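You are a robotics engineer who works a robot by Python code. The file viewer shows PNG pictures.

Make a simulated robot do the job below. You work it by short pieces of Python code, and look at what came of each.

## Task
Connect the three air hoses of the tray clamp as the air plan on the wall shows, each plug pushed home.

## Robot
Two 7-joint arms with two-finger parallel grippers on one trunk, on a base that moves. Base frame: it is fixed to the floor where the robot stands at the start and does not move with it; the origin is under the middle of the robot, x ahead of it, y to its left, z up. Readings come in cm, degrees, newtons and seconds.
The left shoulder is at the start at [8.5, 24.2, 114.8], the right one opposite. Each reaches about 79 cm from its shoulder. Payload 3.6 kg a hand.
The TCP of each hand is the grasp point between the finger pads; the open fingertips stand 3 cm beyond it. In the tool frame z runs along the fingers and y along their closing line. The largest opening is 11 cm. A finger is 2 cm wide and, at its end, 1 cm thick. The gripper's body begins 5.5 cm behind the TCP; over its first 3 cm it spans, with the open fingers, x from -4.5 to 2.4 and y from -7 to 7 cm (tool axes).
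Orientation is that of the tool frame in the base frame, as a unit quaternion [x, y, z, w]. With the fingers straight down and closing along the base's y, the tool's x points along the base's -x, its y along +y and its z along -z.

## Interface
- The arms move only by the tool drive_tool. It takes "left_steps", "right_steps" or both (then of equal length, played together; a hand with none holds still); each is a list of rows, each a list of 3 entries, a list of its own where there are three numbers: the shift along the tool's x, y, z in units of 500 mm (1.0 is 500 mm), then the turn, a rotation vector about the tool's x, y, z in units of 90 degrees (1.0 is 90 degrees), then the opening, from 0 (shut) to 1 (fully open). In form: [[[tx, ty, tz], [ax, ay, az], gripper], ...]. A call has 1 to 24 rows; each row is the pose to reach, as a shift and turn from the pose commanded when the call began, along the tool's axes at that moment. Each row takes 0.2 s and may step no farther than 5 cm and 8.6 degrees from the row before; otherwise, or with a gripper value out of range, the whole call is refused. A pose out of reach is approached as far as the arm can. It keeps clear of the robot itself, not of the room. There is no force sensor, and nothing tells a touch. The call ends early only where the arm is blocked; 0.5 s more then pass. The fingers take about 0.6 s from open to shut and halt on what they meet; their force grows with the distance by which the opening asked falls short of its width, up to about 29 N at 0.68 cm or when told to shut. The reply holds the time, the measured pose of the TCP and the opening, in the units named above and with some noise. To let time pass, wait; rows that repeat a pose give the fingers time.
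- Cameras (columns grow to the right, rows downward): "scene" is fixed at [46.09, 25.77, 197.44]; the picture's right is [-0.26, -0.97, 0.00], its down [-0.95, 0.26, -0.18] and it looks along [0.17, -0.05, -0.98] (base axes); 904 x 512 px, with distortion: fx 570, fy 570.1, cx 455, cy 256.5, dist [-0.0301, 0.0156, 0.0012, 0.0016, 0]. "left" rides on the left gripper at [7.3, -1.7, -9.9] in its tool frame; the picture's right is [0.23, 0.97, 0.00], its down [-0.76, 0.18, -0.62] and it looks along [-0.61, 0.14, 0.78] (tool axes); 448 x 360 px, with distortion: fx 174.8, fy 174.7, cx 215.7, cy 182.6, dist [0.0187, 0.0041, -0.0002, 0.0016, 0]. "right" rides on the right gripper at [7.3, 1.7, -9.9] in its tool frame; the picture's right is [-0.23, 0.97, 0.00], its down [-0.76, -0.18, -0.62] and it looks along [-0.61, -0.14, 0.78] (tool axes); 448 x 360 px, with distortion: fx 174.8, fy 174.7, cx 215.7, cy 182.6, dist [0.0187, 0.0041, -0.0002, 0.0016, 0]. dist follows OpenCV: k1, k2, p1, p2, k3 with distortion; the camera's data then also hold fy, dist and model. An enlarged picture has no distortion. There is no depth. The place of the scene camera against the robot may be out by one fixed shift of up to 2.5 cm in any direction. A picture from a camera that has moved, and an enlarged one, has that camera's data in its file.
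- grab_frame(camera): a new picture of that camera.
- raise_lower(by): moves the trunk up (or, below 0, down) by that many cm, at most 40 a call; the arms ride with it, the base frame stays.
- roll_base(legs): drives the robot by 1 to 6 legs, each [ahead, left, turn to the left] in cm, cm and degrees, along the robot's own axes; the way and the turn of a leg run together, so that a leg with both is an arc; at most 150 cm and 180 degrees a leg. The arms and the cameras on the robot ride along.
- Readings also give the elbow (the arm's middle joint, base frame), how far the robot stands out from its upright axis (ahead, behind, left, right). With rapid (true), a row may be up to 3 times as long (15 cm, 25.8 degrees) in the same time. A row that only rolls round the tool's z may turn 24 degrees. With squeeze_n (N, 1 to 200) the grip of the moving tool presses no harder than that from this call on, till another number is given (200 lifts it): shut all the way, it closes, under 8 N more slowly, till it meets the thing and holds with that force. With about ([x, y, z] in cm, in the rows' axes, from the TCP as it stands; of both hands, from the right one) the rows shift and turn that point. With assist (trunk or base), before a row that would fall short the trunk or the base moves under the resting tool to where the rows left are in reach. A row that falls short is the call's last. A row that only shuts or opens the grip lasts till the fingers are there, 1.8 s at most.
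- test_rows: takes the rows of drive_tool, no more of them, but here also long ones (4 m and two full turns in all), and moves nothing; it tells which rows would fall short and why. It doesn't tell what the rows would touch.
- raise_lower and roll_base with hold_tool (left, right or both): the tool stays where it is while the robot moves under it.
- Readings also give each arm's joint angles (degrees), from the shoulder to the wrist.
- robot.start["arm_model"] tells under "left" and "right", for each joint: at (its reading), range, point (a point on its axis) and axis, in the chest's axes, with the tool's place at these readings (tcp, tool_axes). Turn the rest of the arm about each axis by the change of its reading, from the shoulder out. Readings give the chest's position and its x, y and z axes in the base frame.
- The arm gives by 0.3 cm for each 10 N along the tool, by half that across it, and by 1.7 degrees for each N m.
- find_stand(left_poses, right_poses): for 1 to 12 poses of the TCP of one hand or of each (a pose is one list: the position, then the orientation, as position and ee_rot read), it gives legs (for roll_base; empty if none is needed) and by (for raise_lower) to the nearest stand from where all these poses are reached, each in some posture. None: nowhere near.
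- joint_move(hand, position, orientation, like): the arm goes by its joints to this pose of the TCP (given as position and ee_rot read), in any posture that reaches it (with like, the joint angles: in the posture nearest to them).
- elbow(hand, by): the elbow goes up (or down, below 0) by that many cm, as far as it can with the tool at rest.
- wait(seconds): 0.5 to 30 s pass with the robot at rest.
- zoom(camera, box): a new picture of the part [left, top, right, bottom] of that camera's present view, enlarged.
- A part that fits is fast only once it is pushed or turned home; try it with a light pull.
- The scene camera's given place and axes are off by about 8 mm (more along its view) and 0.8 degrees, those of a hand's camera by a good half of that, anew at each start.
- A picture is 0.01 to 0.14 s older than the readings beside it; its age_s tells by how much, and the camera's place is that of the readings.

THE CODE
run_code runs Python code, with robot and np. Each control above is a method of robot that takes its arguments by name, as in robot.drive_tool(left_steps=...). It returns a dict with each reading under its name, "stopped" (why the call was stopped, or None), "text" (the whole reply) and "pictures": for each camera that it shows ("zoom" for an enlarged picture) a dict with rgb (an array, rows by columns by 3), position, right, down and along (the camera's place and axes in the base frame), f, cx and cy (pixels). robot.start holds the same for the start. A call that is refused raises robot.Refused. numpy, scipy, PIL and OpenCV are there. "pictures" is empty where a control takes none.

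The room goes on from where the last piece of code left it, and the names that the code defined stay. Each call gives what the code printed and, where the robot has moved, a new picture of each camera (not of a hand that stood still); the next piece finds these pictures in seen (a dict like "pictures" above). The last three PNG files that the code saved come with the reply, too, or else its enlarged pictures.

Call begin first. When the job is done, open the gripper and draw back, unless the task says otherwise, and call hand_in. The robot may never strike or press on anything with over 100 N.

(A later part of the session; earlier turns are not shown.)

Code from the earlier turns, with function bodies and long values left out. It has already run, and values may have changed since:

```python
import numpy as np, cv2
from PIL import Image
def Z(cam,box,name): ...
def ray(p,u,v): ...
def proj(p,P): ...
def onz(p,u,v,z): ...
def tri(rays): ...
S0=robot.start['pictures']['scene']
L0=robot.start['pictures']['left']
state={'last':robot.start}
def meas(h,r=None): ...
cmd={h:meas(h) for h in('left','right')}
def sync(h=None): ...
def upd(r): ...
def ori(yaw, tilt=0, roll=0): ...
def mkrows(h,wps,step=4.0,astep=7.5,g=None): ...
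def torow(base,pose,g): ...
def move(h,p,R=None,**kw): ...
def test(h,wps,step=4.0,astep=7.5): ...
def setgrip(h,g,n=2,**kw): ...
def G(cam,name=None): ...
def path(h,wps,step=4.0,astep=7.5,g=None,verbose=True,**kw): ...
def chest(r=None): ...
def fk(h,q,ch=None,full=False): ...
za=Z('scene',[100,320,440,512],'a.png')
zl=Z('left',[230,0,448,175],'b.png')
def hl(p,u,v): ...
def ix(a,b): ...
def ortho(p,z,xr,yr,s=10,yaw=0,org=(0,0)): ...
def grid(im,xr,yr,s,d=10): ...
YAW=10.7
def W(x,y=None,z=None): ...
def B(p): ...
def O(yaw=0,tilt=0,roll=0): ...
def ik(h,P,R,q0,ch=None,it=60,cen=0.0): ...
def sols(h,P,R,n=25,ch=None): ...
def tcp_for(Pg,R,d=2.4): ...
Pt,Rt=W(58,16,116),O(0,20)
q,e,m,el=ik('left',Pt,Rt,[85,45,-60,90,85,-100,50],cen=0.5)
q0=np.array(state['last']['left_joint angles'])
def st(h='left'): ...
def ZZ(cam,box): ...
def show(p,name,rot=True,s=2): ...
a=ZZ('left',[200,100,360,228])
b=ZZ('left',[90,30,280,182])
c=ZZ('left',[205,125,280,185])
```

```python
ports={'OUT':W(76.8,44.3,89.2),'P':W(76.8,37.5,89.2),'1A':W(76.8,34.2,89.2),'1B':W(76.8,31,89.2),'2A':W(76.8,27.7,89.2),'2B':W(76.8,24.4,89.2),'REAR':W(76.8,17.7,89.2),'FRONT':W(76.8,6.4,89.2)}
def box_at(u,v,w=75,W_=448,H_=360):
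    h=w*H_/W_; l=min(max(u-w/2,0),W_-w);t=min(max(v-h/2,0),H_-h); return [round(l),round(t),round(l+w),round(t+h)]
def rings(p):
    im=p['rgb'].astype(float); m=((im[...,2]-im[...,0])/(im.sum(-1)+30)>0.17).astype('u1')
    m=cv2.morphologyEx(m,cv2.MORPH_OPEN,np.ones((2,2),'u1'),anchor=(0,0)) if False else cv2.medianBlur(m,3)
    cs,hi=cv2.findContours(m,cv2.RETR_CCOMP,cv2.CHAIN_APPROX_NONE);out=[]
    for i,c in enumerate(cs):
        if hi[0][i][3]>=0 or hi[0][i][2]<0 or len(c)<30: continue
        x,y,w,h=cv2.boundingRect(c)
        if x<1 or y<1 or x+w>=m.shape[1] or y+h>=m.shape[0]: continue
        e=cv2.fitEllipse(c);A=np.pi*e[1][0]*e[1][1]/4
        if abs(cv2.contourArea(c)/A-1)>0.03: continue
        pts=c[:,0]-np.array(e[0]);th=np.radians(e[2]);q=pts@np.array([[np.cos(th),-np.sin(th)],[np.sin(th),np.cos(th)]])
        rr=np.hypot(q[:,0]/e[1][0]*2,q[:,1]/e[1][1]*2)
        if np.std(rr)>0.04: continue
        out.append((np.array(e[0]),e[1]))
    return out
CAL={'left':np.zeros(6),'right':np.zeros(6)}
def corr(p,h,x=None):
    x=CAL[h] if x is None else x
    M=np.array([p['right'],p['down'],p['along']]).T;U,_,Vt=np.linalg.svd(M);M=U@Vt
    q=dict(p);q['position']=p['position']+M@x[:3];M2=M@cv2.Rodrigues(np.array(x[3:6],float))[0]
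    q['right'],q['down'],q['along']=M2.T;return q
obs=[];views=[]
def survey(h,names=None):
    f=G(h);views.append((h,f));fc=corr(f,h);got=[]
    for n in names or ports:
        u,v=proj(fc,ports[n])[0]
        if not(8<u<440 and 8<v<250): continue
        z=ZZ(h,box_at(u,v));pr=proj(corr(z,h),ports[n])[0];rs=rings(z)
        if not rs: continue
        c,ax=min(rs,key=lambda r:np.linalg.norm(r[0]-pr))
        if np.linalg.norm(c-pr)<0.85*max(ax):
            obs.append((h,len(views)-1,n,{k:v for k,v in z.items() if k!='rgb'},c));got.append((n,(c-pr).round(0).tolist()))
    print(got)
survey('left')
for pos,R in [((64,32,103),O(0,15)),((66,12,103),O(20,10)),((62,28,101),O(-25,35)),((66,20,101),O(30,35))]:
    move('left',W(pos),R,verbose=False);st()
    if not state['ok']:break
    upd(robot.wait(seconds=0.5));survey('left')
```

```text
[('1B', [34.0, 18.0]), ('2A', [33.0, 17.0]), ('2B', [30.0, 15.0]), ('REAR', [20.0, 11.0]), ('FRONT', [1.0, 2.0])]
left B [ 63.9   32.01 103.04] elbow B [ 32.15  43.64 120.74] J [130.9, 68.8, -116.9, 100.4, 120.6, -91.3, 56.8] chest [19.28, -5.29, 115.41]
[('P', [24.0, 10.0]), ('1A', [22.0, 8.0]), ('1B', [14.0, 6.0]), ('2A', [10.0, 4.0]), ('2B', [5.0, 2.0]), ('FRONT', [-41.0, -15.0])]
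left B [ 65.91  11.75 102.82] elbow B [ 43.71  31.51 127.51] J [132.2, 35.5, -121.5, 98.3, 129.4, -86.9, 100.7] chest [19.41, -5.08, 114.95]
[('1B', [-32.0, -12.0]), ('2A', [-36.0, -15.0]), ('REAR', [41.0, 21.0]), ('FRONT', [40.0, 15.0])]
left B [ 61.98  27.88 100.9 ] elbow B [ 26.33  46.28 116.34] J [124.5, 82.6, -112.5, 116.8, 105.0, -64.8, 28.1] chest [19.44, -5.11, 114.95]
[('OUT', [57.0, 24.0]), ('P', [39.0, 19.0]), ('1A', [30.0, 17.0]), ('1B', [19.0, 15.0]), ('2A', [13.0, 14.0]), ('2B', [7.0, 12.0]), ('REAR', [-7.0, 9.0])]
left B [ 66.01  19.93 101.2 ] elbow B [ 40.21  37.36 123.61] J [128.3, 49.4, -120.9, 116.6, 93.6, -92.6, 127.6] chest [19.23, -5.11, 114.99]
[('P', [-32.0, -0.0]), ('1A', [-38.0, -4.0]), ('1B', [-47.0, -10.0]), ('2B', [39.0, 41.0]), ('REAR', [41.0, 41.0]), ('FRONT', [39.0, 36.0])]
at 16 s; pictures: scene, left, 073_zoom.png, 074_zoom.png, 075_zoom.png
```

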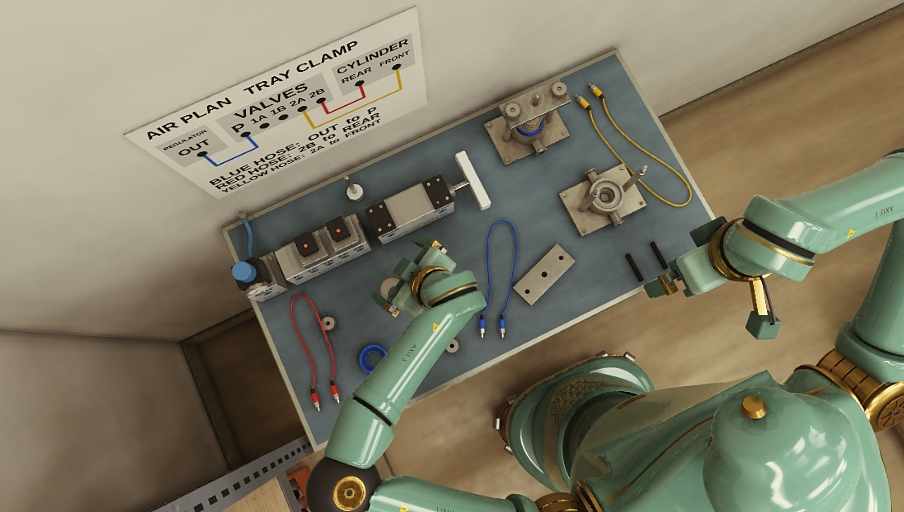

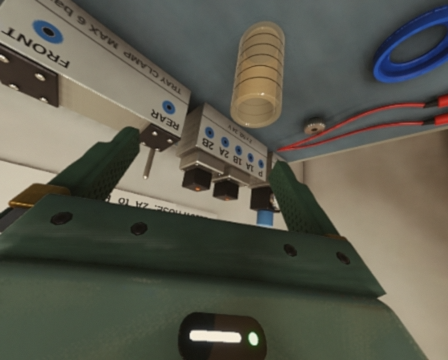

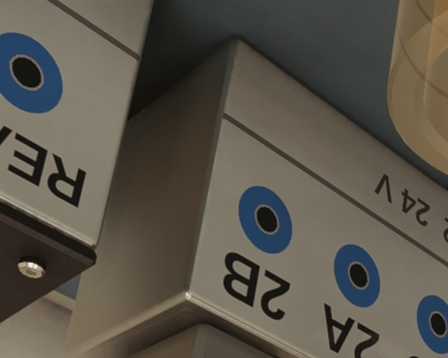

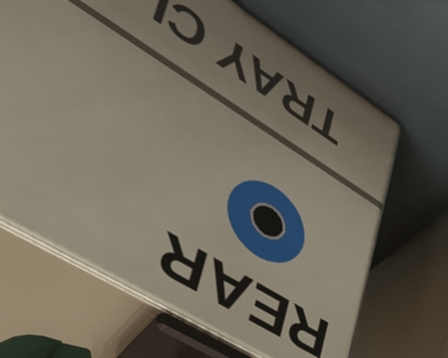

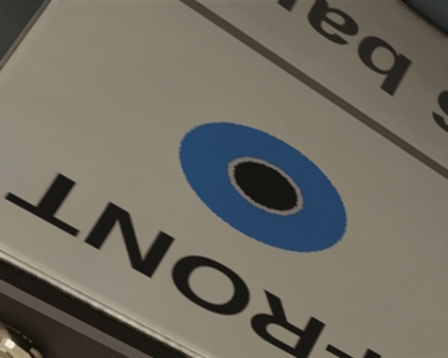

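```python
from scipy.optimize import least_squares
for n in ports:
    rs=[ray(o[3],*o[4]) for o in obs if o[2]==n and (o[1] in(0,1,3) or n in('REAR','FRONT'))]
    if len(rs)>1:
        P,e=tri(rs);print(n,B(P),e);ports[n]=P
ports['OUT']=ports['P']+W(0,6.8,0)
def reassoc():
    for i,o in enumerate(obs):
        pc=corr(o[3],o[0]);d={n:np.linalg.norm(proj(pc,P)[0]-o[4]) for n,P in ports.items()};n=min(d,key=d.get)
        obs[i]=(o[0],o[1],n,o[3],o[4])
reassoc()
def bundle():
    names=list(ports);hs=['left','right'];nv=len(views)
    def res(x):
        out=[]
        for h,vi,n,p,c in obs:
            k=hs.index(h);dv=x[12+3*len(names)+6*vi:][:6]
            q=corr(p,h,x[6*k:6*k+6]+dv);P=x[12+3*names.index(n):][:3]
            out+=list((proj(q,P)[0]-c)/1.5)
        out+=list(x[:12]/np.tile([.4,.4,.4,.008,.008,.008],2))
        out+=list(x[12+3*len(names):]/np.tile([.03,.03,.03,.001,.001,.001],nv))
        X=x[12:12+3*len(names)].reshape(-1,3);Xb=B(X)
        out+=list((X[:,2]-X[:,2].mean())/0.02)
        A=np.c_[Xb[:,1],np.ones(len(X))];co=np.linalg.lstsq(A,Xb[:,0],rcond=None)[0];out+=list((Xb[:,0]-A@co)/0.03)
        return np.array(out)
    x0=np.r_[CAL['left'],CAL['right'],np.concatenate([ports[n] for n in names]),np.zeros(6*nv)]
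    s=least_squares(res,x0,loss='soft_l1',f_scale=2);x=s.x
    CAL['left'],CAL['right']=x[:6],x[6:12]
    for i,n in enumerate(names):ports[n]=x[12+3*i:15+3*i];print(n,B(ports[n]))
    cov=np.linalg.pinv(s.jac.T@s.jac);sd=np.sqrt(np.diag(cov))
    for k,h in enumerate(hs):print(h,CAL[h][:3],np.degrees(CAL[h][3:]),'sd',sd[6*k:6*k+3],np.degrees(sd[6*k+3:6*k+6]))
    print('rms',np.sqrt(np.mean(s.fun[:2*len(obs)]**2))*1.5,'max',np.abs(s.fun[:2*len(obs)]).max()*1.5,'port sd',sd[12+12:12+15]);print(x[12+3*len(names):].reshape(-1,6)*[1,1,1,57,57,57])
bundle()
```

```text
P [75.92 38.04 90.26] [0.08 0.08]
1A [75.9  34.76 90.23] [0.07 0.07]
1B [75.45 31.47 90.6 ] [0.13 0.1  0.12]
2A [75.4  28.24 90.6 ] [0.13 0.1  0.13]
2B [75.34 25.02 90.6 ] [0.13 0.09 0.13]
REAR [75.53 18.37 90.5 ] [0.05 0.16 0.22 0.05]
FRONT [75.1   7.38 90.76] [0.06 0.14 0.2  0.04]
OUT [75.55 44.98 90.4 ]
P [75.52 38.35 90.4 ]
1A [75.5  35.15 90.4 ]
1B [75.48 31.94 90.4 ]
2A [75.46 28.73 90.4 ]
2B [75.45 25.53 90.39]
REAR [75.41 18.92 90.39]
FRONT [75.35  7.94 90.4 ]
left [ 0.29 -0.09  0.36] [ 0.02  0.53 -0.29] sd [0.12 0.15 0.11] [0.17 0.16 0.14]
right [-0.  0.  0.] [0. 0. 0.] sd [0.4 0.4 0.4] [0.46 0.46 0.46]
rms 0.3533211996925754 max 0.9255640726179877 port sd [0.08 0.08 0.15]
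[[-0.03 -0.03  0.    0.06 -0.06 -0.01]
 [ 0.    0.01  0.   -0.02  0.01 -0.  ]
 [ 0.    0.01 -0.01 -0.01  0.01  0.01]
 [ 0.01  0.02 -0.   -0.03  0.02  0.  ]
 [ 0.01 -0.    0.01  0.01  0.03 -0.01]]
at 16 s; pictures: none, as the robot has not moved
```

```python
def arc(h,p1,y0,y1,t0,t1,n=None):
    p0=B(cmd[h][0]);p1=np.array(p1,float);n=n or max(1,int(np.ceil(abs(y1-y0)/15)))
    return [(W(p0+(p1-p0)*i/n),O(y0+(y1-y0)*i/n,t0+(t1-t0)*i/n)) for i in range(1,n+1)]
move('left',W(66,20,106),O(0,15));st()
wp=arc('left',(64,28,106),0,-90,15,15)
print(test('left',wp))
path('left',wp);st()
upd(robot.wait(seconds=0.5))
vA=G('left');show(vA,'a.png')
```

```text
left at [ 60.95  31.81 106.09] err [-0.19 -0.1   0.09] rot err [-0.24 -0.14  0.03] w 11.0 J [129.1, 52.9, -110.8, 101.7, 124.5, -94.0, 75.0]
left B [ 65.8   19.94 106.09] elbow B [ 38.83  38.47 123.94] J [129.1, 52.9, -110.8, 101.7, 124.5, -94.0, 75.0] chest [19.25, -5.1, 115.0]
every row is in reach
left at [ 57.75  39.3  105.86] err [ 0.06 -0.1  -0.14] rot err [-0.09 -0.04 -0.38] w 11.0 J [114.1, 61.3, -93.1, 84.3, 147.6, -114.7, -27.4]
left B [ 64.04  27.89 105.86] elbow B [ 37.05  41.12 119.26] J [114.1, 61.3, -93.1, 84.3, 147.6, -114.7, -27.4] chest [19.11, -5.21, 115.51]
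at 22 s; pictures: scene, left, a.png
```

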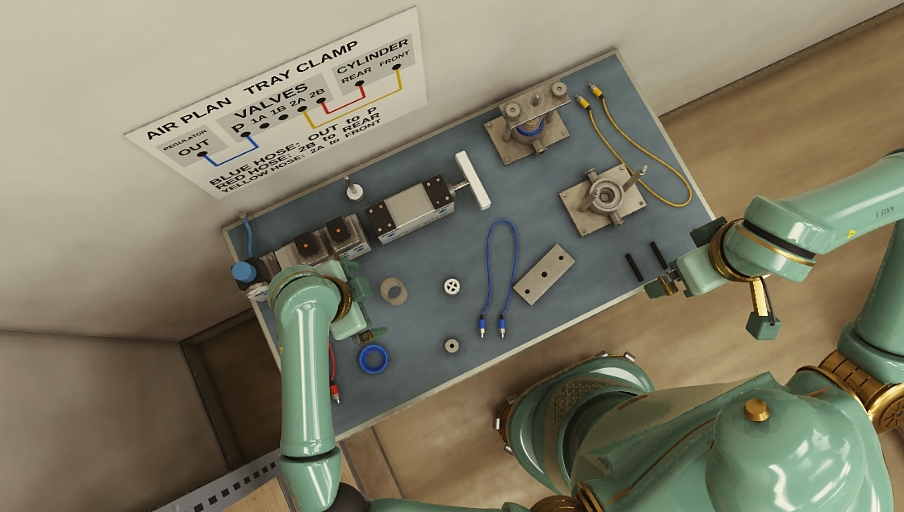

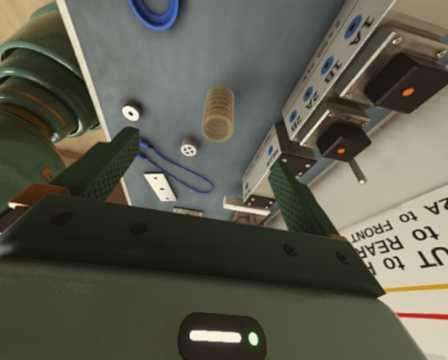

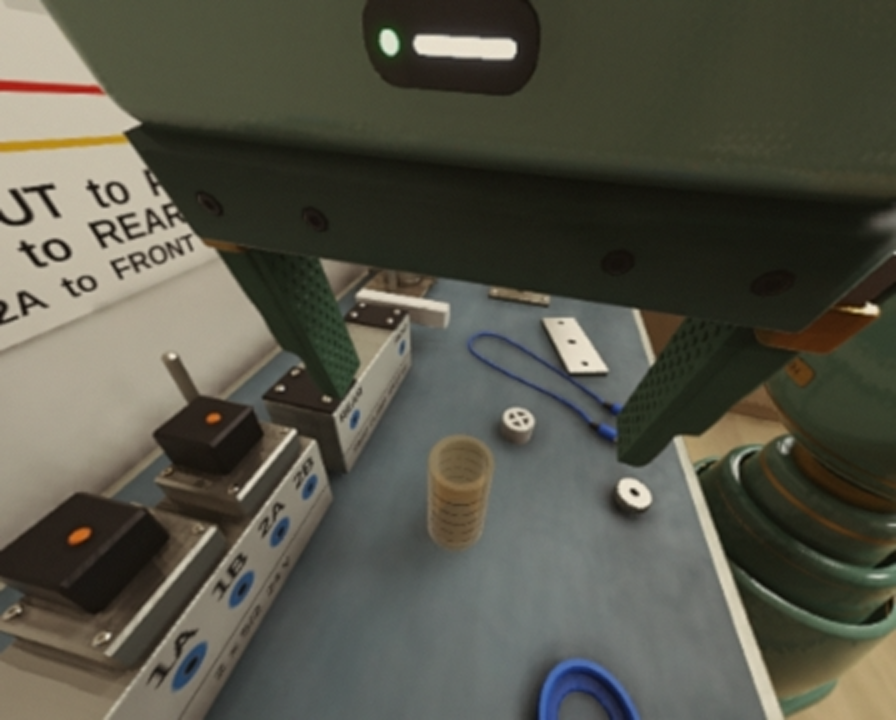

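```python
survey('left')
vA2=ZZ('left',[170,60,270,170])
wp=arc('left',(58,36,104),-90,-180,15,15)
print(test('left',wp))
path('left',wp);st()
upd(robot.wait(seconds=0.5))
vB=G('left');show(vB,'a.png')
bundle()
```

```text
[('1A', [-3.0, -10.0]), ('1B', [-3.0, -7.0]), ('2A', [-2.0, -5.0]), ('2B', [-2.0, -4.0]), ('REAR', [-2.0, -2.0])]
every row is in reach
left at [ 50.36  46.09 104.  ] err [ 0.05 -0.05  0.  ] rot err [ 0.12 -0.1  -0.18] w 11.0 J [115.1, 65.5, -97.4, 84.8, 157.5, -143.6, -102.8]
left B [ 58.04  35.94 104.  ] elbow B [ 34.81  42.51 118.72] J [115.1, 65.5, -97.4, 84.8, 157.5, -143.6, -102.8] chest [19.07, -5.22, 115.51]
OUT [75.53 45.03 90.41]
P [75.49 38.42 90.41]
1A [75.47 35.23 90.41]
1B [75.45 32.02 90.41]
2A [75.44 28.81 90.4 ]
2B [75.42 25.61 90.4 ]
REAR [75.39 19.01 90.4 ]
FRONT [75.33  8.01 90.41]
left [ 0.4  -0.03  0.38] [ 0.11  0.47 -0.3 ] sd [0.08 0.13 0.09] [0.15 0.16 0.13]
right [-0.  0. -0.] [ 0.  0. -0.] sd [0.4 0.4 0.4] [0.46 0.46 0.46]
rms 0.39278399614182213 max 0.9609412057043301 port sd [0.05 0.05 0.13]
[[-0.03 -0.03  0.    0.06 -0.05 -0.01]
 [ 0.    0.    0.   -0.01  0.01 -0.  ]
 [ 0.    0.01 -0.01 -0.02  0.01  0.01]
 [ 0.01  0.01 -0.01 -0.01  0.02 -0.01]
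 [ 0.01  0.01  0.02 -0.01  0.03 -0.01]
 [ 0.    0.    0.   -0.   -0.    0.01]]
at 26 s; pictures: scene, left, a.png
```

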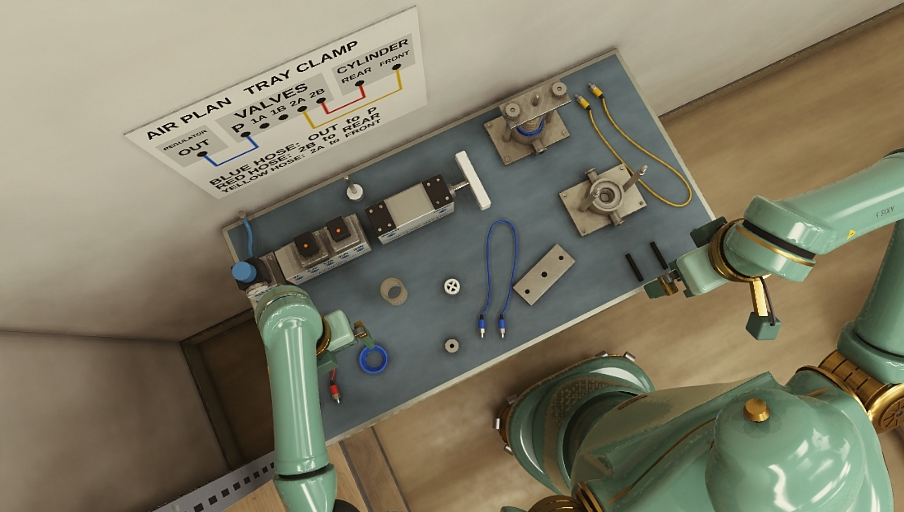

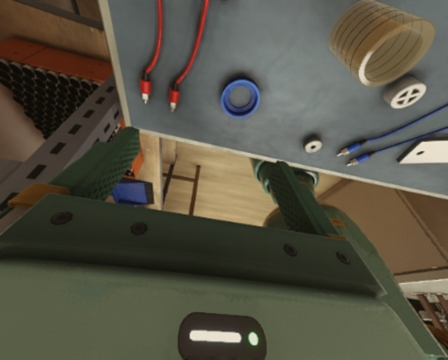

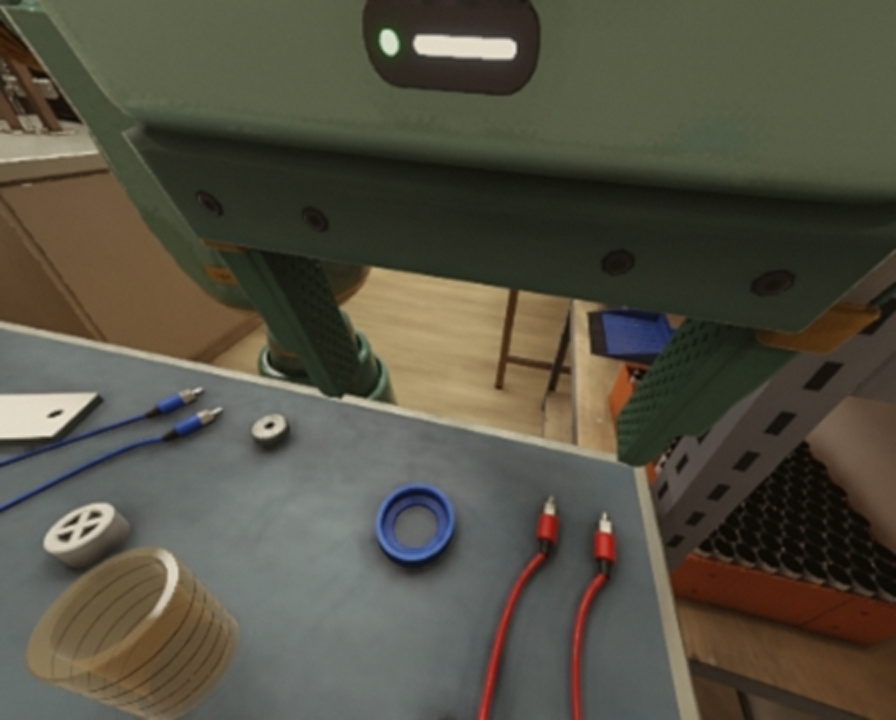

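```python
pB=ZZ('left',[122,65,197,125]);show(pB,'a.png',False)
rB=ZZ('left',[0,50,160,200]);show(rB,'b.png',False)
tB=ZZ('left',[300,0,448,170]);show(tB,'c.png',False)
```

```text
at 26 s; pictures: a.png, b.png, c.png
```

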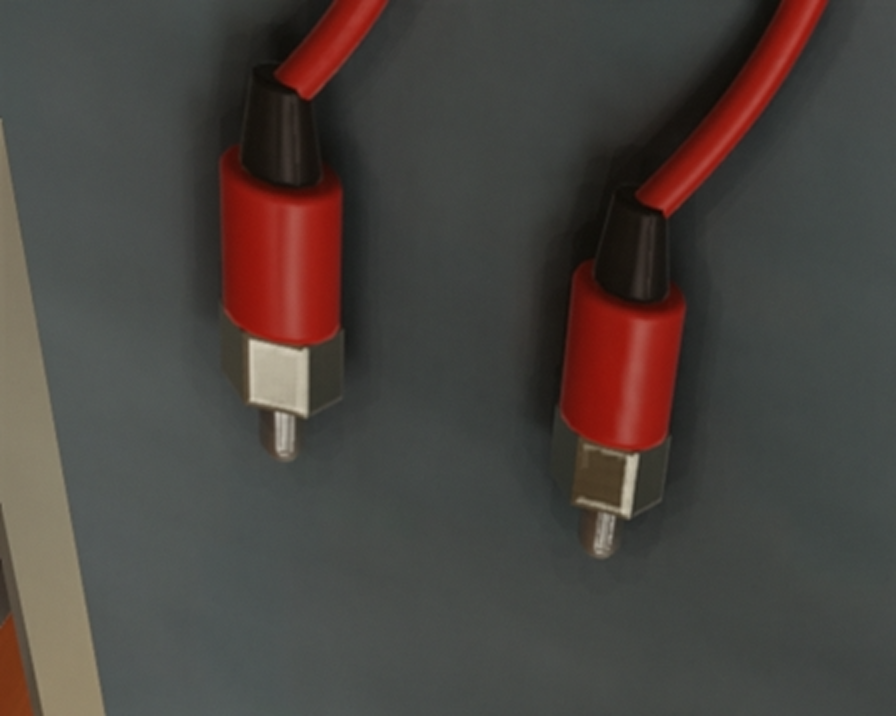

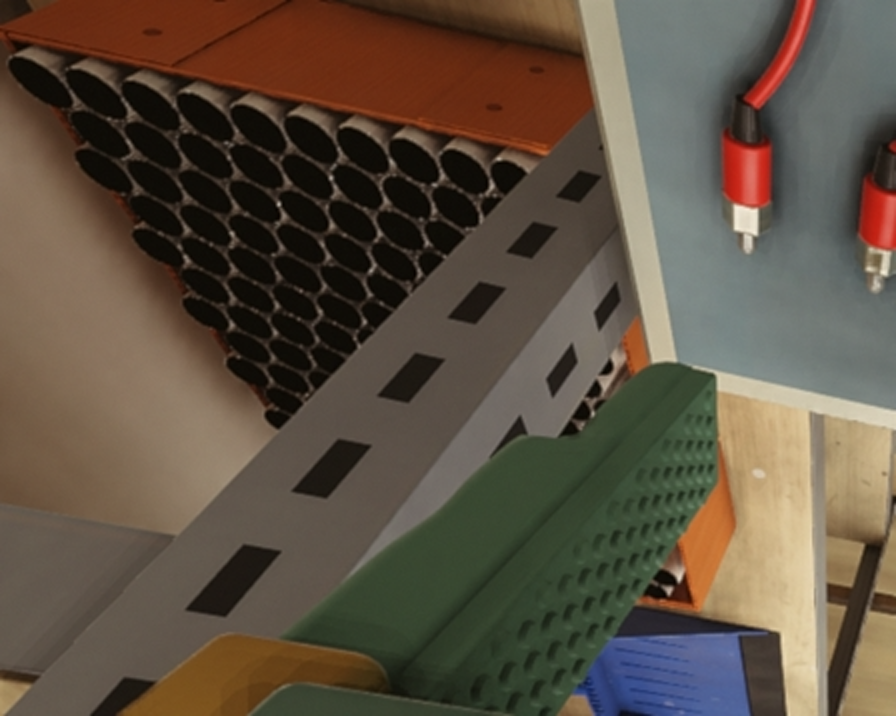

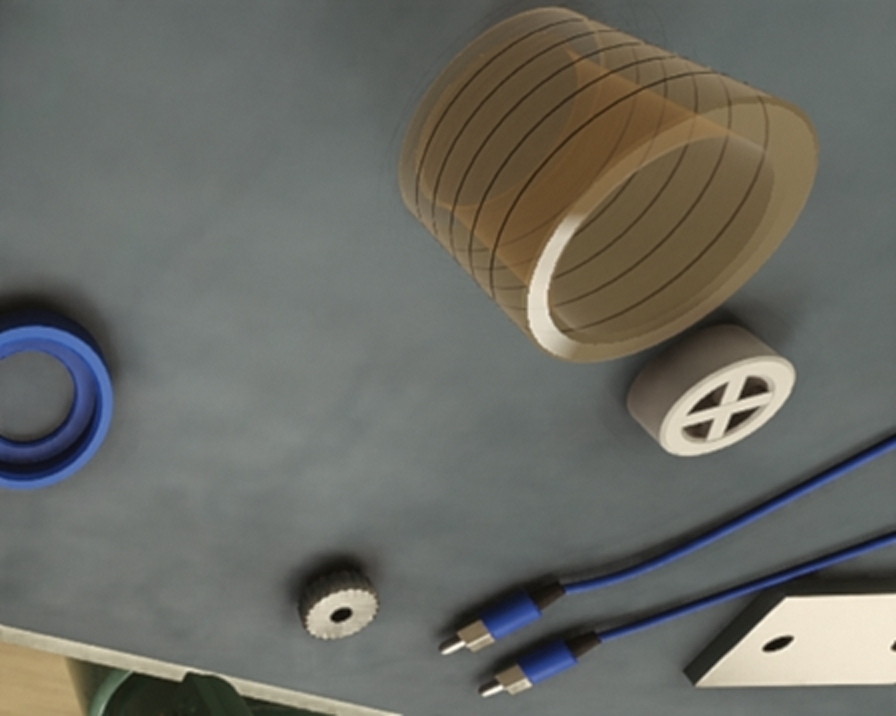

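```python
def cr(p,u,v,h='left',s=2,rot=False):
    u,v=(u+0.5)/s-0.5,(v+0.5)/s-0.5
    if rot: u,v=p['rgb'].shape[1]-1-u,p['rgb'].shape[0]-1-v
    return ray(corr(p,h) if h!='scene' else corrS(p),u,v)
def pz(r,z): o,d=r;return o+d*(z-o[2])/d[2]
def h2(r): return r[0][:2],r[1][:2]/np.linalg.norm(r[1][:2])
for a_ in [(605,235),(360,565)]:
    print('rack corner',B([*ix(h2(cr(rB,*a_)),h2(cr(zl,448,320,s=1))),0]),B([*ix(h2(cr(rB,*a_)),h2(cr(L0,448,110,s=1))),0]))
P,e=tri([cr(tB,673,230),cr(b,247,357,rot=True),cr(vA,461,459,rot=True)]);print('tube top',B(P),e)
P,e=tri([cr(tB,727,408),cr(vA,518,419,rot=True)]);print('cross top',B(P),e)
P,e=tri([cr(tB,341,613),cr(vA,633,493,rot=True)]);print('nut top',B(P),e)
def px(r,x): o,d=B(r[0]),B(r[1]);return o+d*(x-o[0])/d[0]
print('block corners',px(cr(c,738,710,rot=True),75.42),px(cr(c,782,308,rot=True),75.42),px(cr(a,278,449,rot=True),75.5),px(cr(a,247,266,rot=True),75.5))
print('valve plate top',px(cr(c,745,150,rot=True),76),'gauge',px(cr(a,147,178,rot=True),75.2),px(cr(a,147,116,rot=True),75.2))
P,e=tri([cr(a,737,173,rot=True),cr(vA,212,418,rot=True)]);print('solenoid top',B(P),e)
P,e=tri([cr(a,534,136,rot=True),cr(vA,80,535,rot=True)]);print('solenoid top',B(P),e)
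```

```text
rack corner [48.56 51.63  0.  ] [47.76 52.25  0.  ]
rack corner [48.49 51.44  0.  ] [47.72 52.03  0.  ]
tube top [65.17 23.15 93.8 ] [0.09 0.12 0.09]
cross top [61.54 13.44 88.68] [0.01 0.01]
nut top [51.62 18.35 88.15] [0.02 0.02]
block corners [75.42 23.87 86.14] [75.42 23.95 93.49] [75.5  42.2  86.22] [75.5  42.09 93.51]
valve plate top [76.   24.79 95.46] gauge [75.2  44.78 96.14] [75.2  44.29 98.21]
solenoid top [78.36 27.26 98.29] [0.03 0.03]
solenoid top [78.25 33.63 98.38] [0.02 0.02]
at 26 s; pictures: none, as the robot has not moved
```

```python
TZ=86.2
for n,t_,r_ in [('R1',(282,455),(280,80)),('R2',(600,552),(641,200))]:
    print(n,B(pz(cr(pB,*t_),TZ+0.65)),B(pz(cr(pB,*r_),TZ+0.65)))
sync('right');st('right')
wp=[(W(60,-10,116),O(0,15)),(W(62,-2,110),O(20,25))]
print(test('right',wp))
path('right',wp);st('right')
upd(robot.wait(seconds=0.5))
if state['ok']: survey('right')
vR1=views[-1][1]
```

```text
R1 [51.24 45.74 86.85] [55.71 45.39 86.85]
R2 [50.95 41.78 86.85] [55.46 41.48 86.85]
right B [ 45.38 -15.39 125.03] elbow B [ 41.8  -42.76 135.02] J [141.6, 23.4, -81.5, 101.4, -94.2, 131.1, -141.1] chest [19.1, -5.21, 115.5]
every row is in reach
right at [ 61.46   9.65 110.1 ] err [0.17 0.1  0.1 ] rot err [-0.12  0.16  0.19] w 11.01 J [122.3, 5.7, -92.4, 90.3, -119.3, 94.7, -142.5]
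right B [ 62.18  -1.93 110.1 ] elbow B [ 49.14 -33.2  126.32] J [122.3, 5.7, -92.4, 90.3, -119.3, 94.7, -142.5] chest [19.2, -5.16, 115.24]
[('OUT', [38.0, 1.0]), ('P', [33.0, 3.0]), ('2A', [27.0, 6.0]), ('2B', [25.0, 7.0]), ('REAR', [21.0, 9.0]), ('FRONT', [17.0, 14.0])]
at 29 s; pictures: scene, right, 108_zoom.png, 109_zoom.png, 110_zoom.png
```

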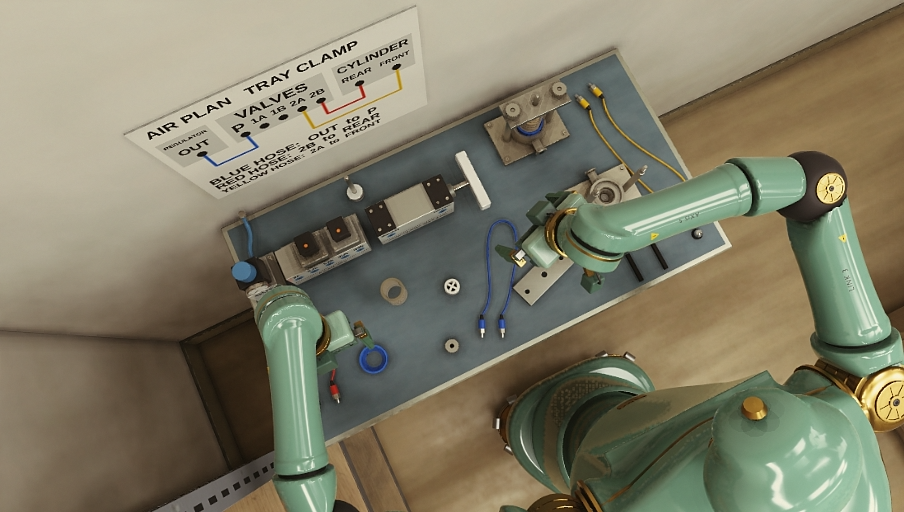

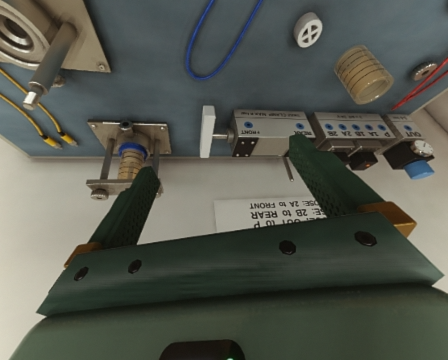

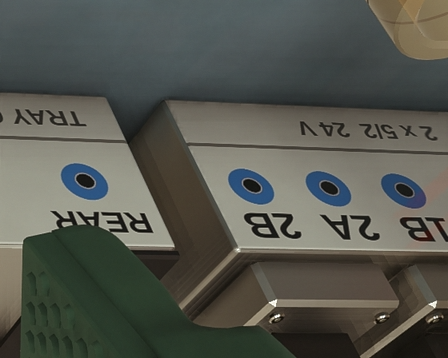

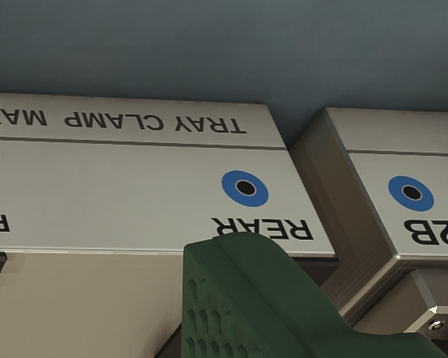

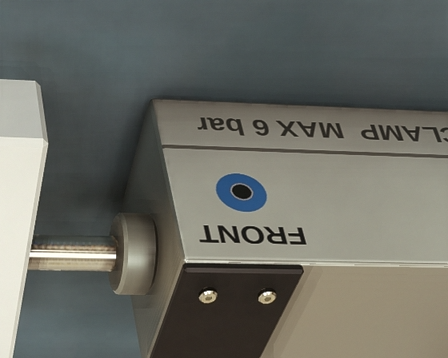

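```python
bundle()
for pos,R in [((68,10,104),O(0,15)),((66,10,104),O(55,30))]:
    print(test('right',[(W(pos),R)]))
    move('right',W(pos),R,verbose=False);st('right')
    if not state['ok']:break
    upd(robot.wait(seconds=0.5));survey('right')
bundle()
```

```text
OUT [75.48 45.03 90.46]
P [75.46 38.43 90.46]
1A [75.44 35.24 90.46]
1B [75.43 32.03 90.46]
2A [75.43 28.82 90.46]
2B [75.42 25.62 90.46]
REAR [75.4  19.02 90.46]
FRONT [75.37  8.01 90.46]
left [0.38 0.01 0.35] [ 0.1   0.53 -0.38] sd [0.08 0.13 0.09] [0.15 0.15 0.13]
right [-0.15 -0.43  0.24] [ 0.16 -0.71  0.36] sd [0.16 0.27 0.27] [0.4  0.27 0.2 ]
rms 0.3706741049243558 max 1.3811862138188644 port sd [0.04 0.05 0.13]
[[-0.03 -0.03  0.    0.06 -0.05 -0.01]
 [ 0.   -0.   -0.    0.01  0.01 -0.  ]
 [-0.    0.01 -0.02 -0.03  0.    0.01]
 [ 0.01  0.01 -0.01 -0.01  0.02 -0.01]
 [ 0.01  0.01  0.02 -0.02  0.03 -0.01]
 [ 0.    0.    0.   -0.   -0.    0.01]
 [-0.   -0.    0.    0.   -0.01  0.01]]
right hand would fall short: row 1 (row 1: joint 2 at its end (1 is at the shoulder); short by 3.1 cm and 5.0 degrees; no clear posture reaches the last pose from here; it does with the base 10.0 cm ahead and 0.0 to the left; it does with the tool turned by [28.0, 5.0, 8.0] degrees about the base axes; with assist the robot looks for a place from which the rows are in reach)
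STOPPED None
t: 29.8
left_position: [50.37, 46.18, 103.95]
left_ee_rot: [0.987, 0.092, -0.13, 0.01]
left_grip_width: 11.0
left_joint angles: [116.3, 65.5, -99.2, 84.8, 157.0, -142.4, -103.8]
left_elbow: [26.53, 48.38, 118.69]
right_position: [64.38, 19.82, 105.12]
right_ee_rot: [-0.125, 0.981, 0.021, 0.146]
right_grip_width: 11.01
right_joint angles: [111.7, -23.8, -90.4, 40.8, -126.6, 104.0, -151.8]
right_elbow: [48.81, -8.49, 120.5]
right hand out of reach, approached as far as the arm can: row 4 (row 4: joint 2 at its end (1 is at the shoulder); short by 3.1 cm and 5.0 degrees)
right joints allow a turn about the tool's z of: [320.0, -20.0]
trunk travel left (down, up): [-26.5, 49.8]
robot x, y, heading: [12.87, -6.38, 10.5]
stands out: [59.2, 28.0, 57.7, 31.2]
chest position: [19.12, -5.17, 115.45]
chest axes: [[0.9673, 0.1804, -0.1783], [-0.1833, 0.9831, 0.0001], [0.1753, 0.0326, 0.984]]
right B [ 66.94   7.52 105.12] elbow B [ 46.39 -17.4  120.5 ] J [111.7, -23.8, -90.4, 40.8, -126.6, 104.0, -151.8] chest [19.12, -5.17, 115.45]
OUT [75.48 45.03 90.46]
P [75.46 38.43 90.46]
1A [75.44 35.24 90.46]
1B [75.43 32.03 90.46]
2A [75.43 28.82 90.46]
2B [75.42 25.62 90.46]
REAR [75.4  19.02 90.46]
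FRONT [75.37  8.01 90.46]
left [0.38 0.01 0.35] [ 0.1   0.53 -0.38] sd [0.08 0.13 0.09] [0.15 0.15 0.13]
right [-0.15 -0.43  0.24] [ 0.16 -0.71  0.36] sd [0.16 0.27 0.27] [0.4  0.27 0.2 ]
rms 0.3706741492579497 max 1.3811869736991866 port sd [0.04 0.05 0.13]
[[-0.03 -0.03  0.    0.06 -0.05 -0.01]
 [ 0.   -0.   -0.    0.01  0.01 -0.  ]
 [-0.    0.01 -0.02 -0.03  0.    0.01]
 [ 0.01  0.01 -0.01 -0.01  0.02 -0.01]
 [ 0.01  0.01  0.02 -0.02  0.03 -0.01]
 [ 0.    0.    0.   -0.   -0.    0.01]
 [-0.   -0.    0.    0.   -0.01  0.01]]
at 30 s; pictures: scene, right
```

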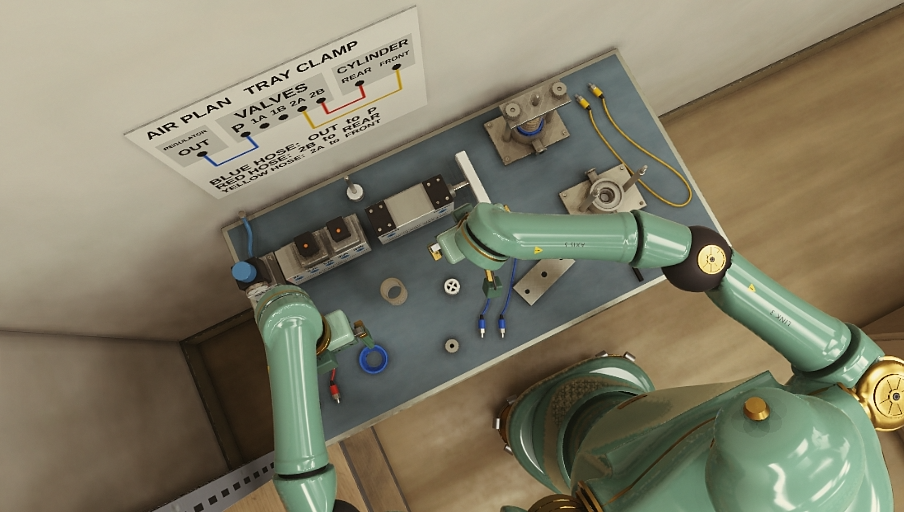

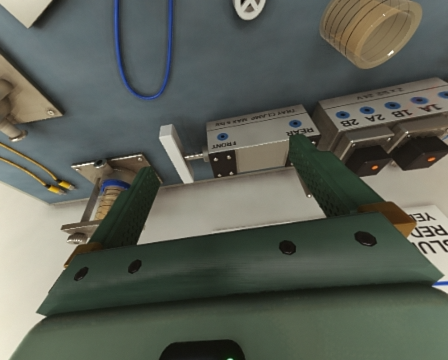

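```python
upd(robot.wait(seconds=0.5));sync('right');survey('right')
for pos,R in [((65,8,104),O(50,30)),((66,8,103),O(80,40))]:
    t=test('right',[(W(pos),R)]);print(t)
    if 'every' not in t: continue
    move('right',W(pos),R,verbose=False);st('right')
    if not state['ok']:break
    upd(robot.wait(seconds=0.5));survey('right')
bundle()
```

```text
[('1B', [2.0, -5.0]), ('2A', [2.0, -4.0]), ('2B', [2.0, -4.0]), ('REAR', [1.0, -4.0]), ('FRONT', [-1.0, -4.0])]
every row is in reach
right B [ 64.9    7.97 103.92] elbow B [ 50.48 -27.13 117.35] J [104.1, -5.2, -85.0, 73.6, -126.0, 81.7, -172.7] chest [19.14, -5.19, 115.33]
[('2A', [-3.0, -7.0]), ('2B', [-3.0, -7.0]), ('REAR', [-4.0, -7.0]), ('FRONT', [-6.0, -9.0])]
right hand would fall short: row 1 (row 1: joint 7 at its end (1 is at the shoulder); short by 1.1 cm and 25.0 degrees; another posture of the arm reaches the last pose; with assist the robot looks for a place from which the rows are in reach)
OUT [75.41 45.01 90.46]
P [75.41 38.43 90.46]
1A [75.41 35.25 90.46]
1B [75.42 32.04 90.46]
2A [75.42 28.84 90.46]
2B [75.42 25.64 90.46]
REAR [75.43 19.04 90.46]
FRONT [75.43  8.03 90.47]
left [0.36 0.02 0.38] [ 0.1   0.63 -0.49] sd [0.07 0.12 0.08] [0.15 0.14 0.12]
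right [-0.14 -0.34  0.36] [ 0.07 -0.55  0.19] sd [0.11 0.15 0.11] [0.22 0.17 0.15]
rms 0.43047607237345364 max 1.7327482126923996 port sd [0.04 0.04 0.12]
[[-0.03 -0.03  0.    0.06 -0.05 -0.01]
 [ 0.   -0.01 -0.    0.02 -0.   -0.01]
 [-0.01  0.02 -0.01 -0.04 -0.01  0.  ]
 [ 0.01  0.01 -0.01 -0.01  0.02 -0.  ]
 [ 0.02  0.01  0.02 -0.02  0.04 -0.  ]
 [ 0.01  0.    0.   -0.    0.01  0.01]
 [-0.01 -0.03 -0.    0.07 -0.03 -0.02]
 [-0.   -0.    0.01  0.   -0.01  0.01]
 [ 0.01  0.03  0.   -0.06  0.03  0.01]]
at 33 s; pictures: scene, right, 132_zoom.png, 133_zoom.png, 134_zoom.png
```

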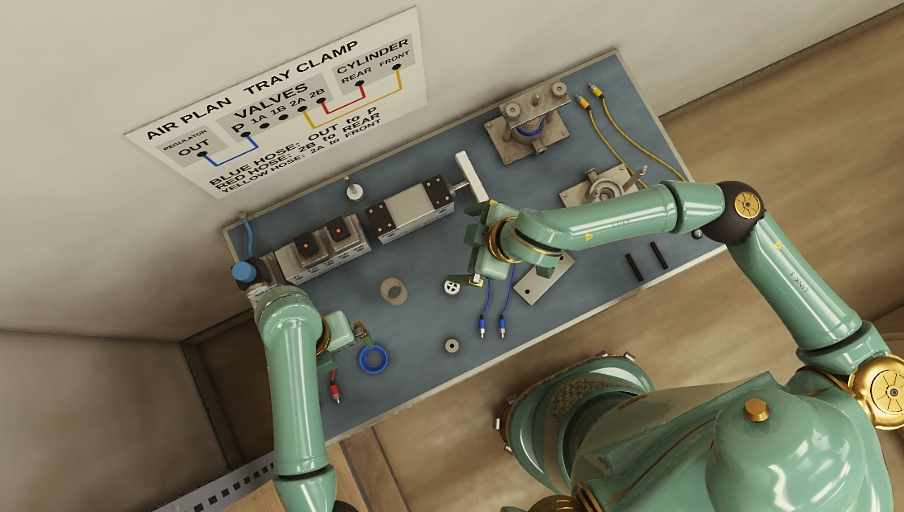

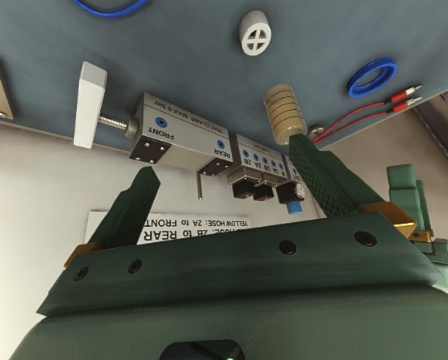

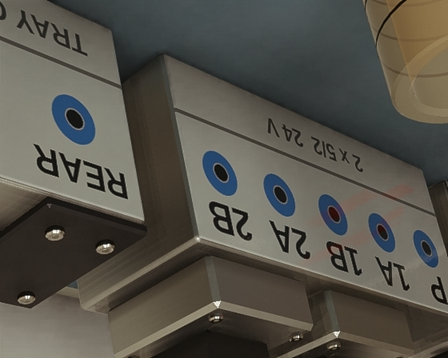

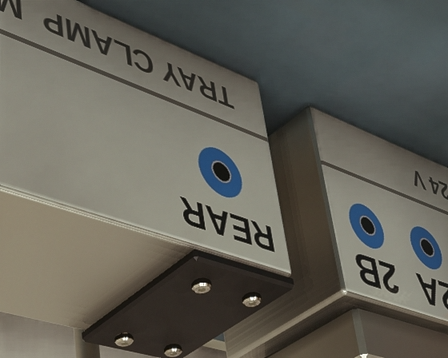

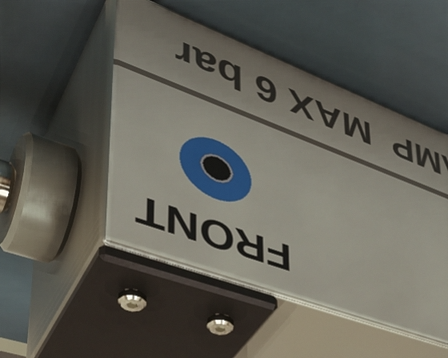

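```python
pR=ZZ('right',[365,70,440,130]);show(pR,'a.png',False)
zb=robot.zoom(camera='scene',box=[215,140,505,320])['pictures']['zoom']
sp=[(zb,(191,437),ports['OUT']),(zb,(281,394),ports['P']),(zb,(369,353),ports['1B']),(zb,(455,313),ports['2B']),(zb,(543,272),ports['REAR']),(zb,(688,204),ports['FRONT']),
 (zb,(393,259),W(78.36,27.26,98.29)),(zb,(300,302),W(78.25,33.63,98.38)),(zb,(714,417),W(61.54,13.44,88.68)),(S0,(451.5,345.5),W(51.62,18.35,88.15)),(za,(586,238),W(51.24,45.74,86.85)),(za,(637,218),W(50.95,41.78,86.85))]
def rs(x): return np.r_[np.concatenate([(proj(corr(p,None,x),P)[0]-uv)/p['f']*110/0.1 for p,uv,P in sp]),x/[1.5,1.5,1.5,.014,.014,.014]]
s=least_squares(rs,np.zeros(6));CAL['scene']=s.x;print(s.x[:3],np.degrees(s.x[3:]),s.fun[:-6]*0.1)
def corrS(p): return corr(p,'scene')
def topmap(name='b.png',z=TZ+0.3,xr=(40,98),yr=(-45,55),s=11,p=None):
    p=p or G('scene');Image.fromarray(grid(ortho(corrS(p),z,xr,yr,s,YAW),xr,yr,s)).save(name)
topmap(p=S0)
```

```text
[-0.9   0.88 -0.42] [-0.46 -0.03  0.03] [ 0.04 -0.06  0.09 -0.04  0.03 -0.05  0.07 -0.12  0.11 -0.17  0.17 -0.23  0.   -0.03  0.04  0.08 -0.41  0.17 -0.48  0.02  0.12  0.25  0.19  0.18]
at 33 s; pictures: a.png, b.png
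```

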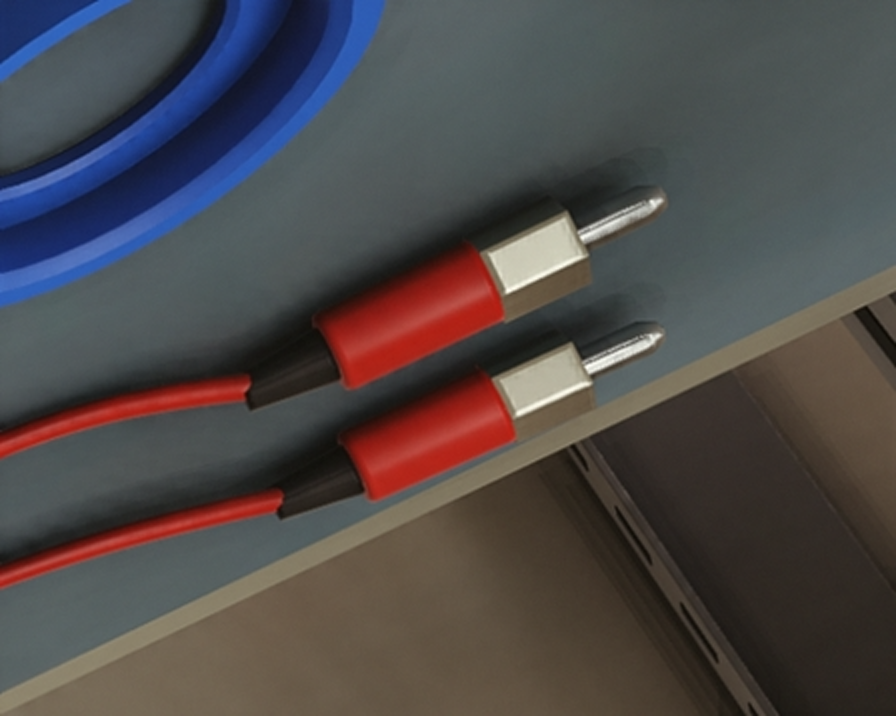

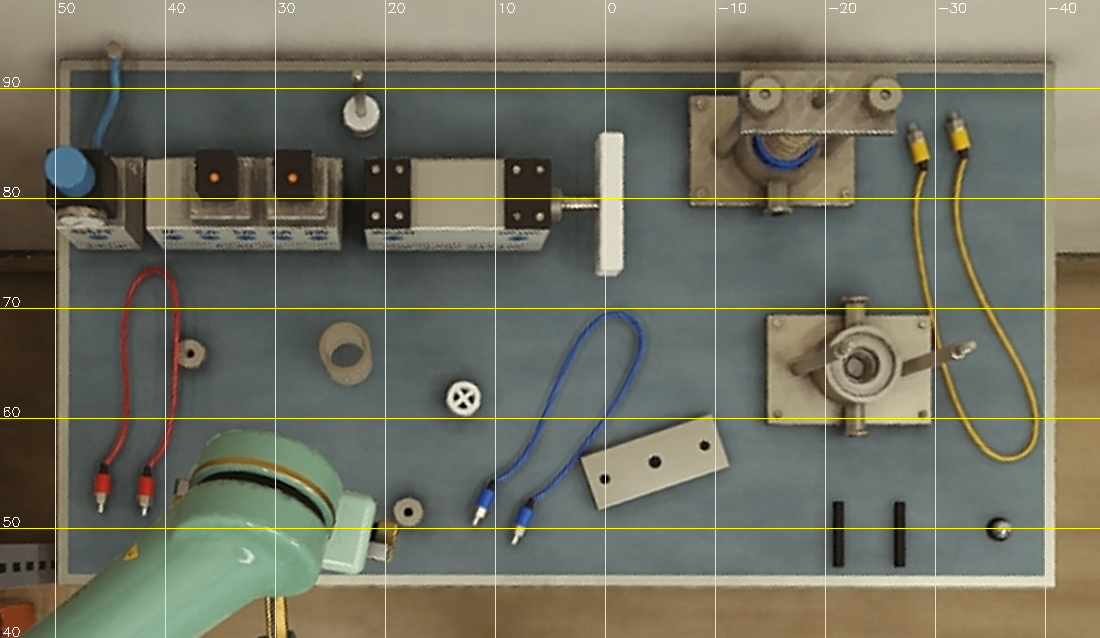

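```python
PL={}
for n,tl,rl,tr,rr in [('R1',(283,449),(280,80),(655,334),(281,505)),('R2',(600,546),(641,200),(655,199),(249,393))]:
    t_,e1=tri([cr(pB,*tl),cr(pR,*tr,h='right')]);r_,e2=tri([cr(pB,*rl),cr(pR,*rr,h='right')])
    print(n,B(t_),B(r_),e1,e2,np.linalg.norm(t_-r_));PL[n]=(B(t_),B(r_))
def plugpose(n):
    t_,r_=PL[n];d=t_-r_;d[2]=0;d/=np.linalg.norm(d);g=r_+d*1.9;g[2]=(t_[2]+r_[2])/2
    return g,np.degrees(np.arctan2(d[1],d[0]))
g,yw=plugpose('R2');print(g,yw)
yw=yw-360 if yw>0 else yw
R=O(yw,20);P=tcp_for(W(g),R)+[0,0,5]
print(test('left',[(P,R)]))
move('left',P+[0,0,4],R,g=0.28);move('left',P,R);st()
upd(robot.wait(seconds=0.5))
p1=ZZ('left',[150,60,290,200]);show(p1,'a.png',False)
p2=ZZ('right',[330,40,448,200]);show(p2,'b.png',True)
```

```text
R1 [51.22 45.75 86.6 ] [55.58 45.47 86.52] [0.14 0.14] [0.12 0.12] 4.377232527081822
R2 [50.96 41.78 86.63] [55.33 41.52 86.47] [0.14 0.14] [0.12 0.12] 4.3770891174349025
[53.43 41.63 86.55] 176.51134559570932
every row is in reach
left at [45.68 50.9  97.77] err [ 0.09 -0.03 -0.04] rot err [-0.01  0.08  0.01] w 3.09 J [106.1, 72.5, -96.7, 84.5, 148.9, -139.9, -117.2]
left at [45.69 50.92 93.74] err [ 0.1  -0.01 -0.07] rot err [-0.01  0.08  0.01] w 3.09 J [98.5, 72.2, -94.3, 84.1, 140.6, -130.8, -123.7]
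left B [54.35 41.55 93.74] elbow B [ 32.15  44.24 114.42] J [98.5, 72.2, -94.3, 84.1, 140.6, -130.8, -123.7] chest [19.12, -5.23, 115.33]
at 35 s; pictures: scene, left, a.png, b.png
```

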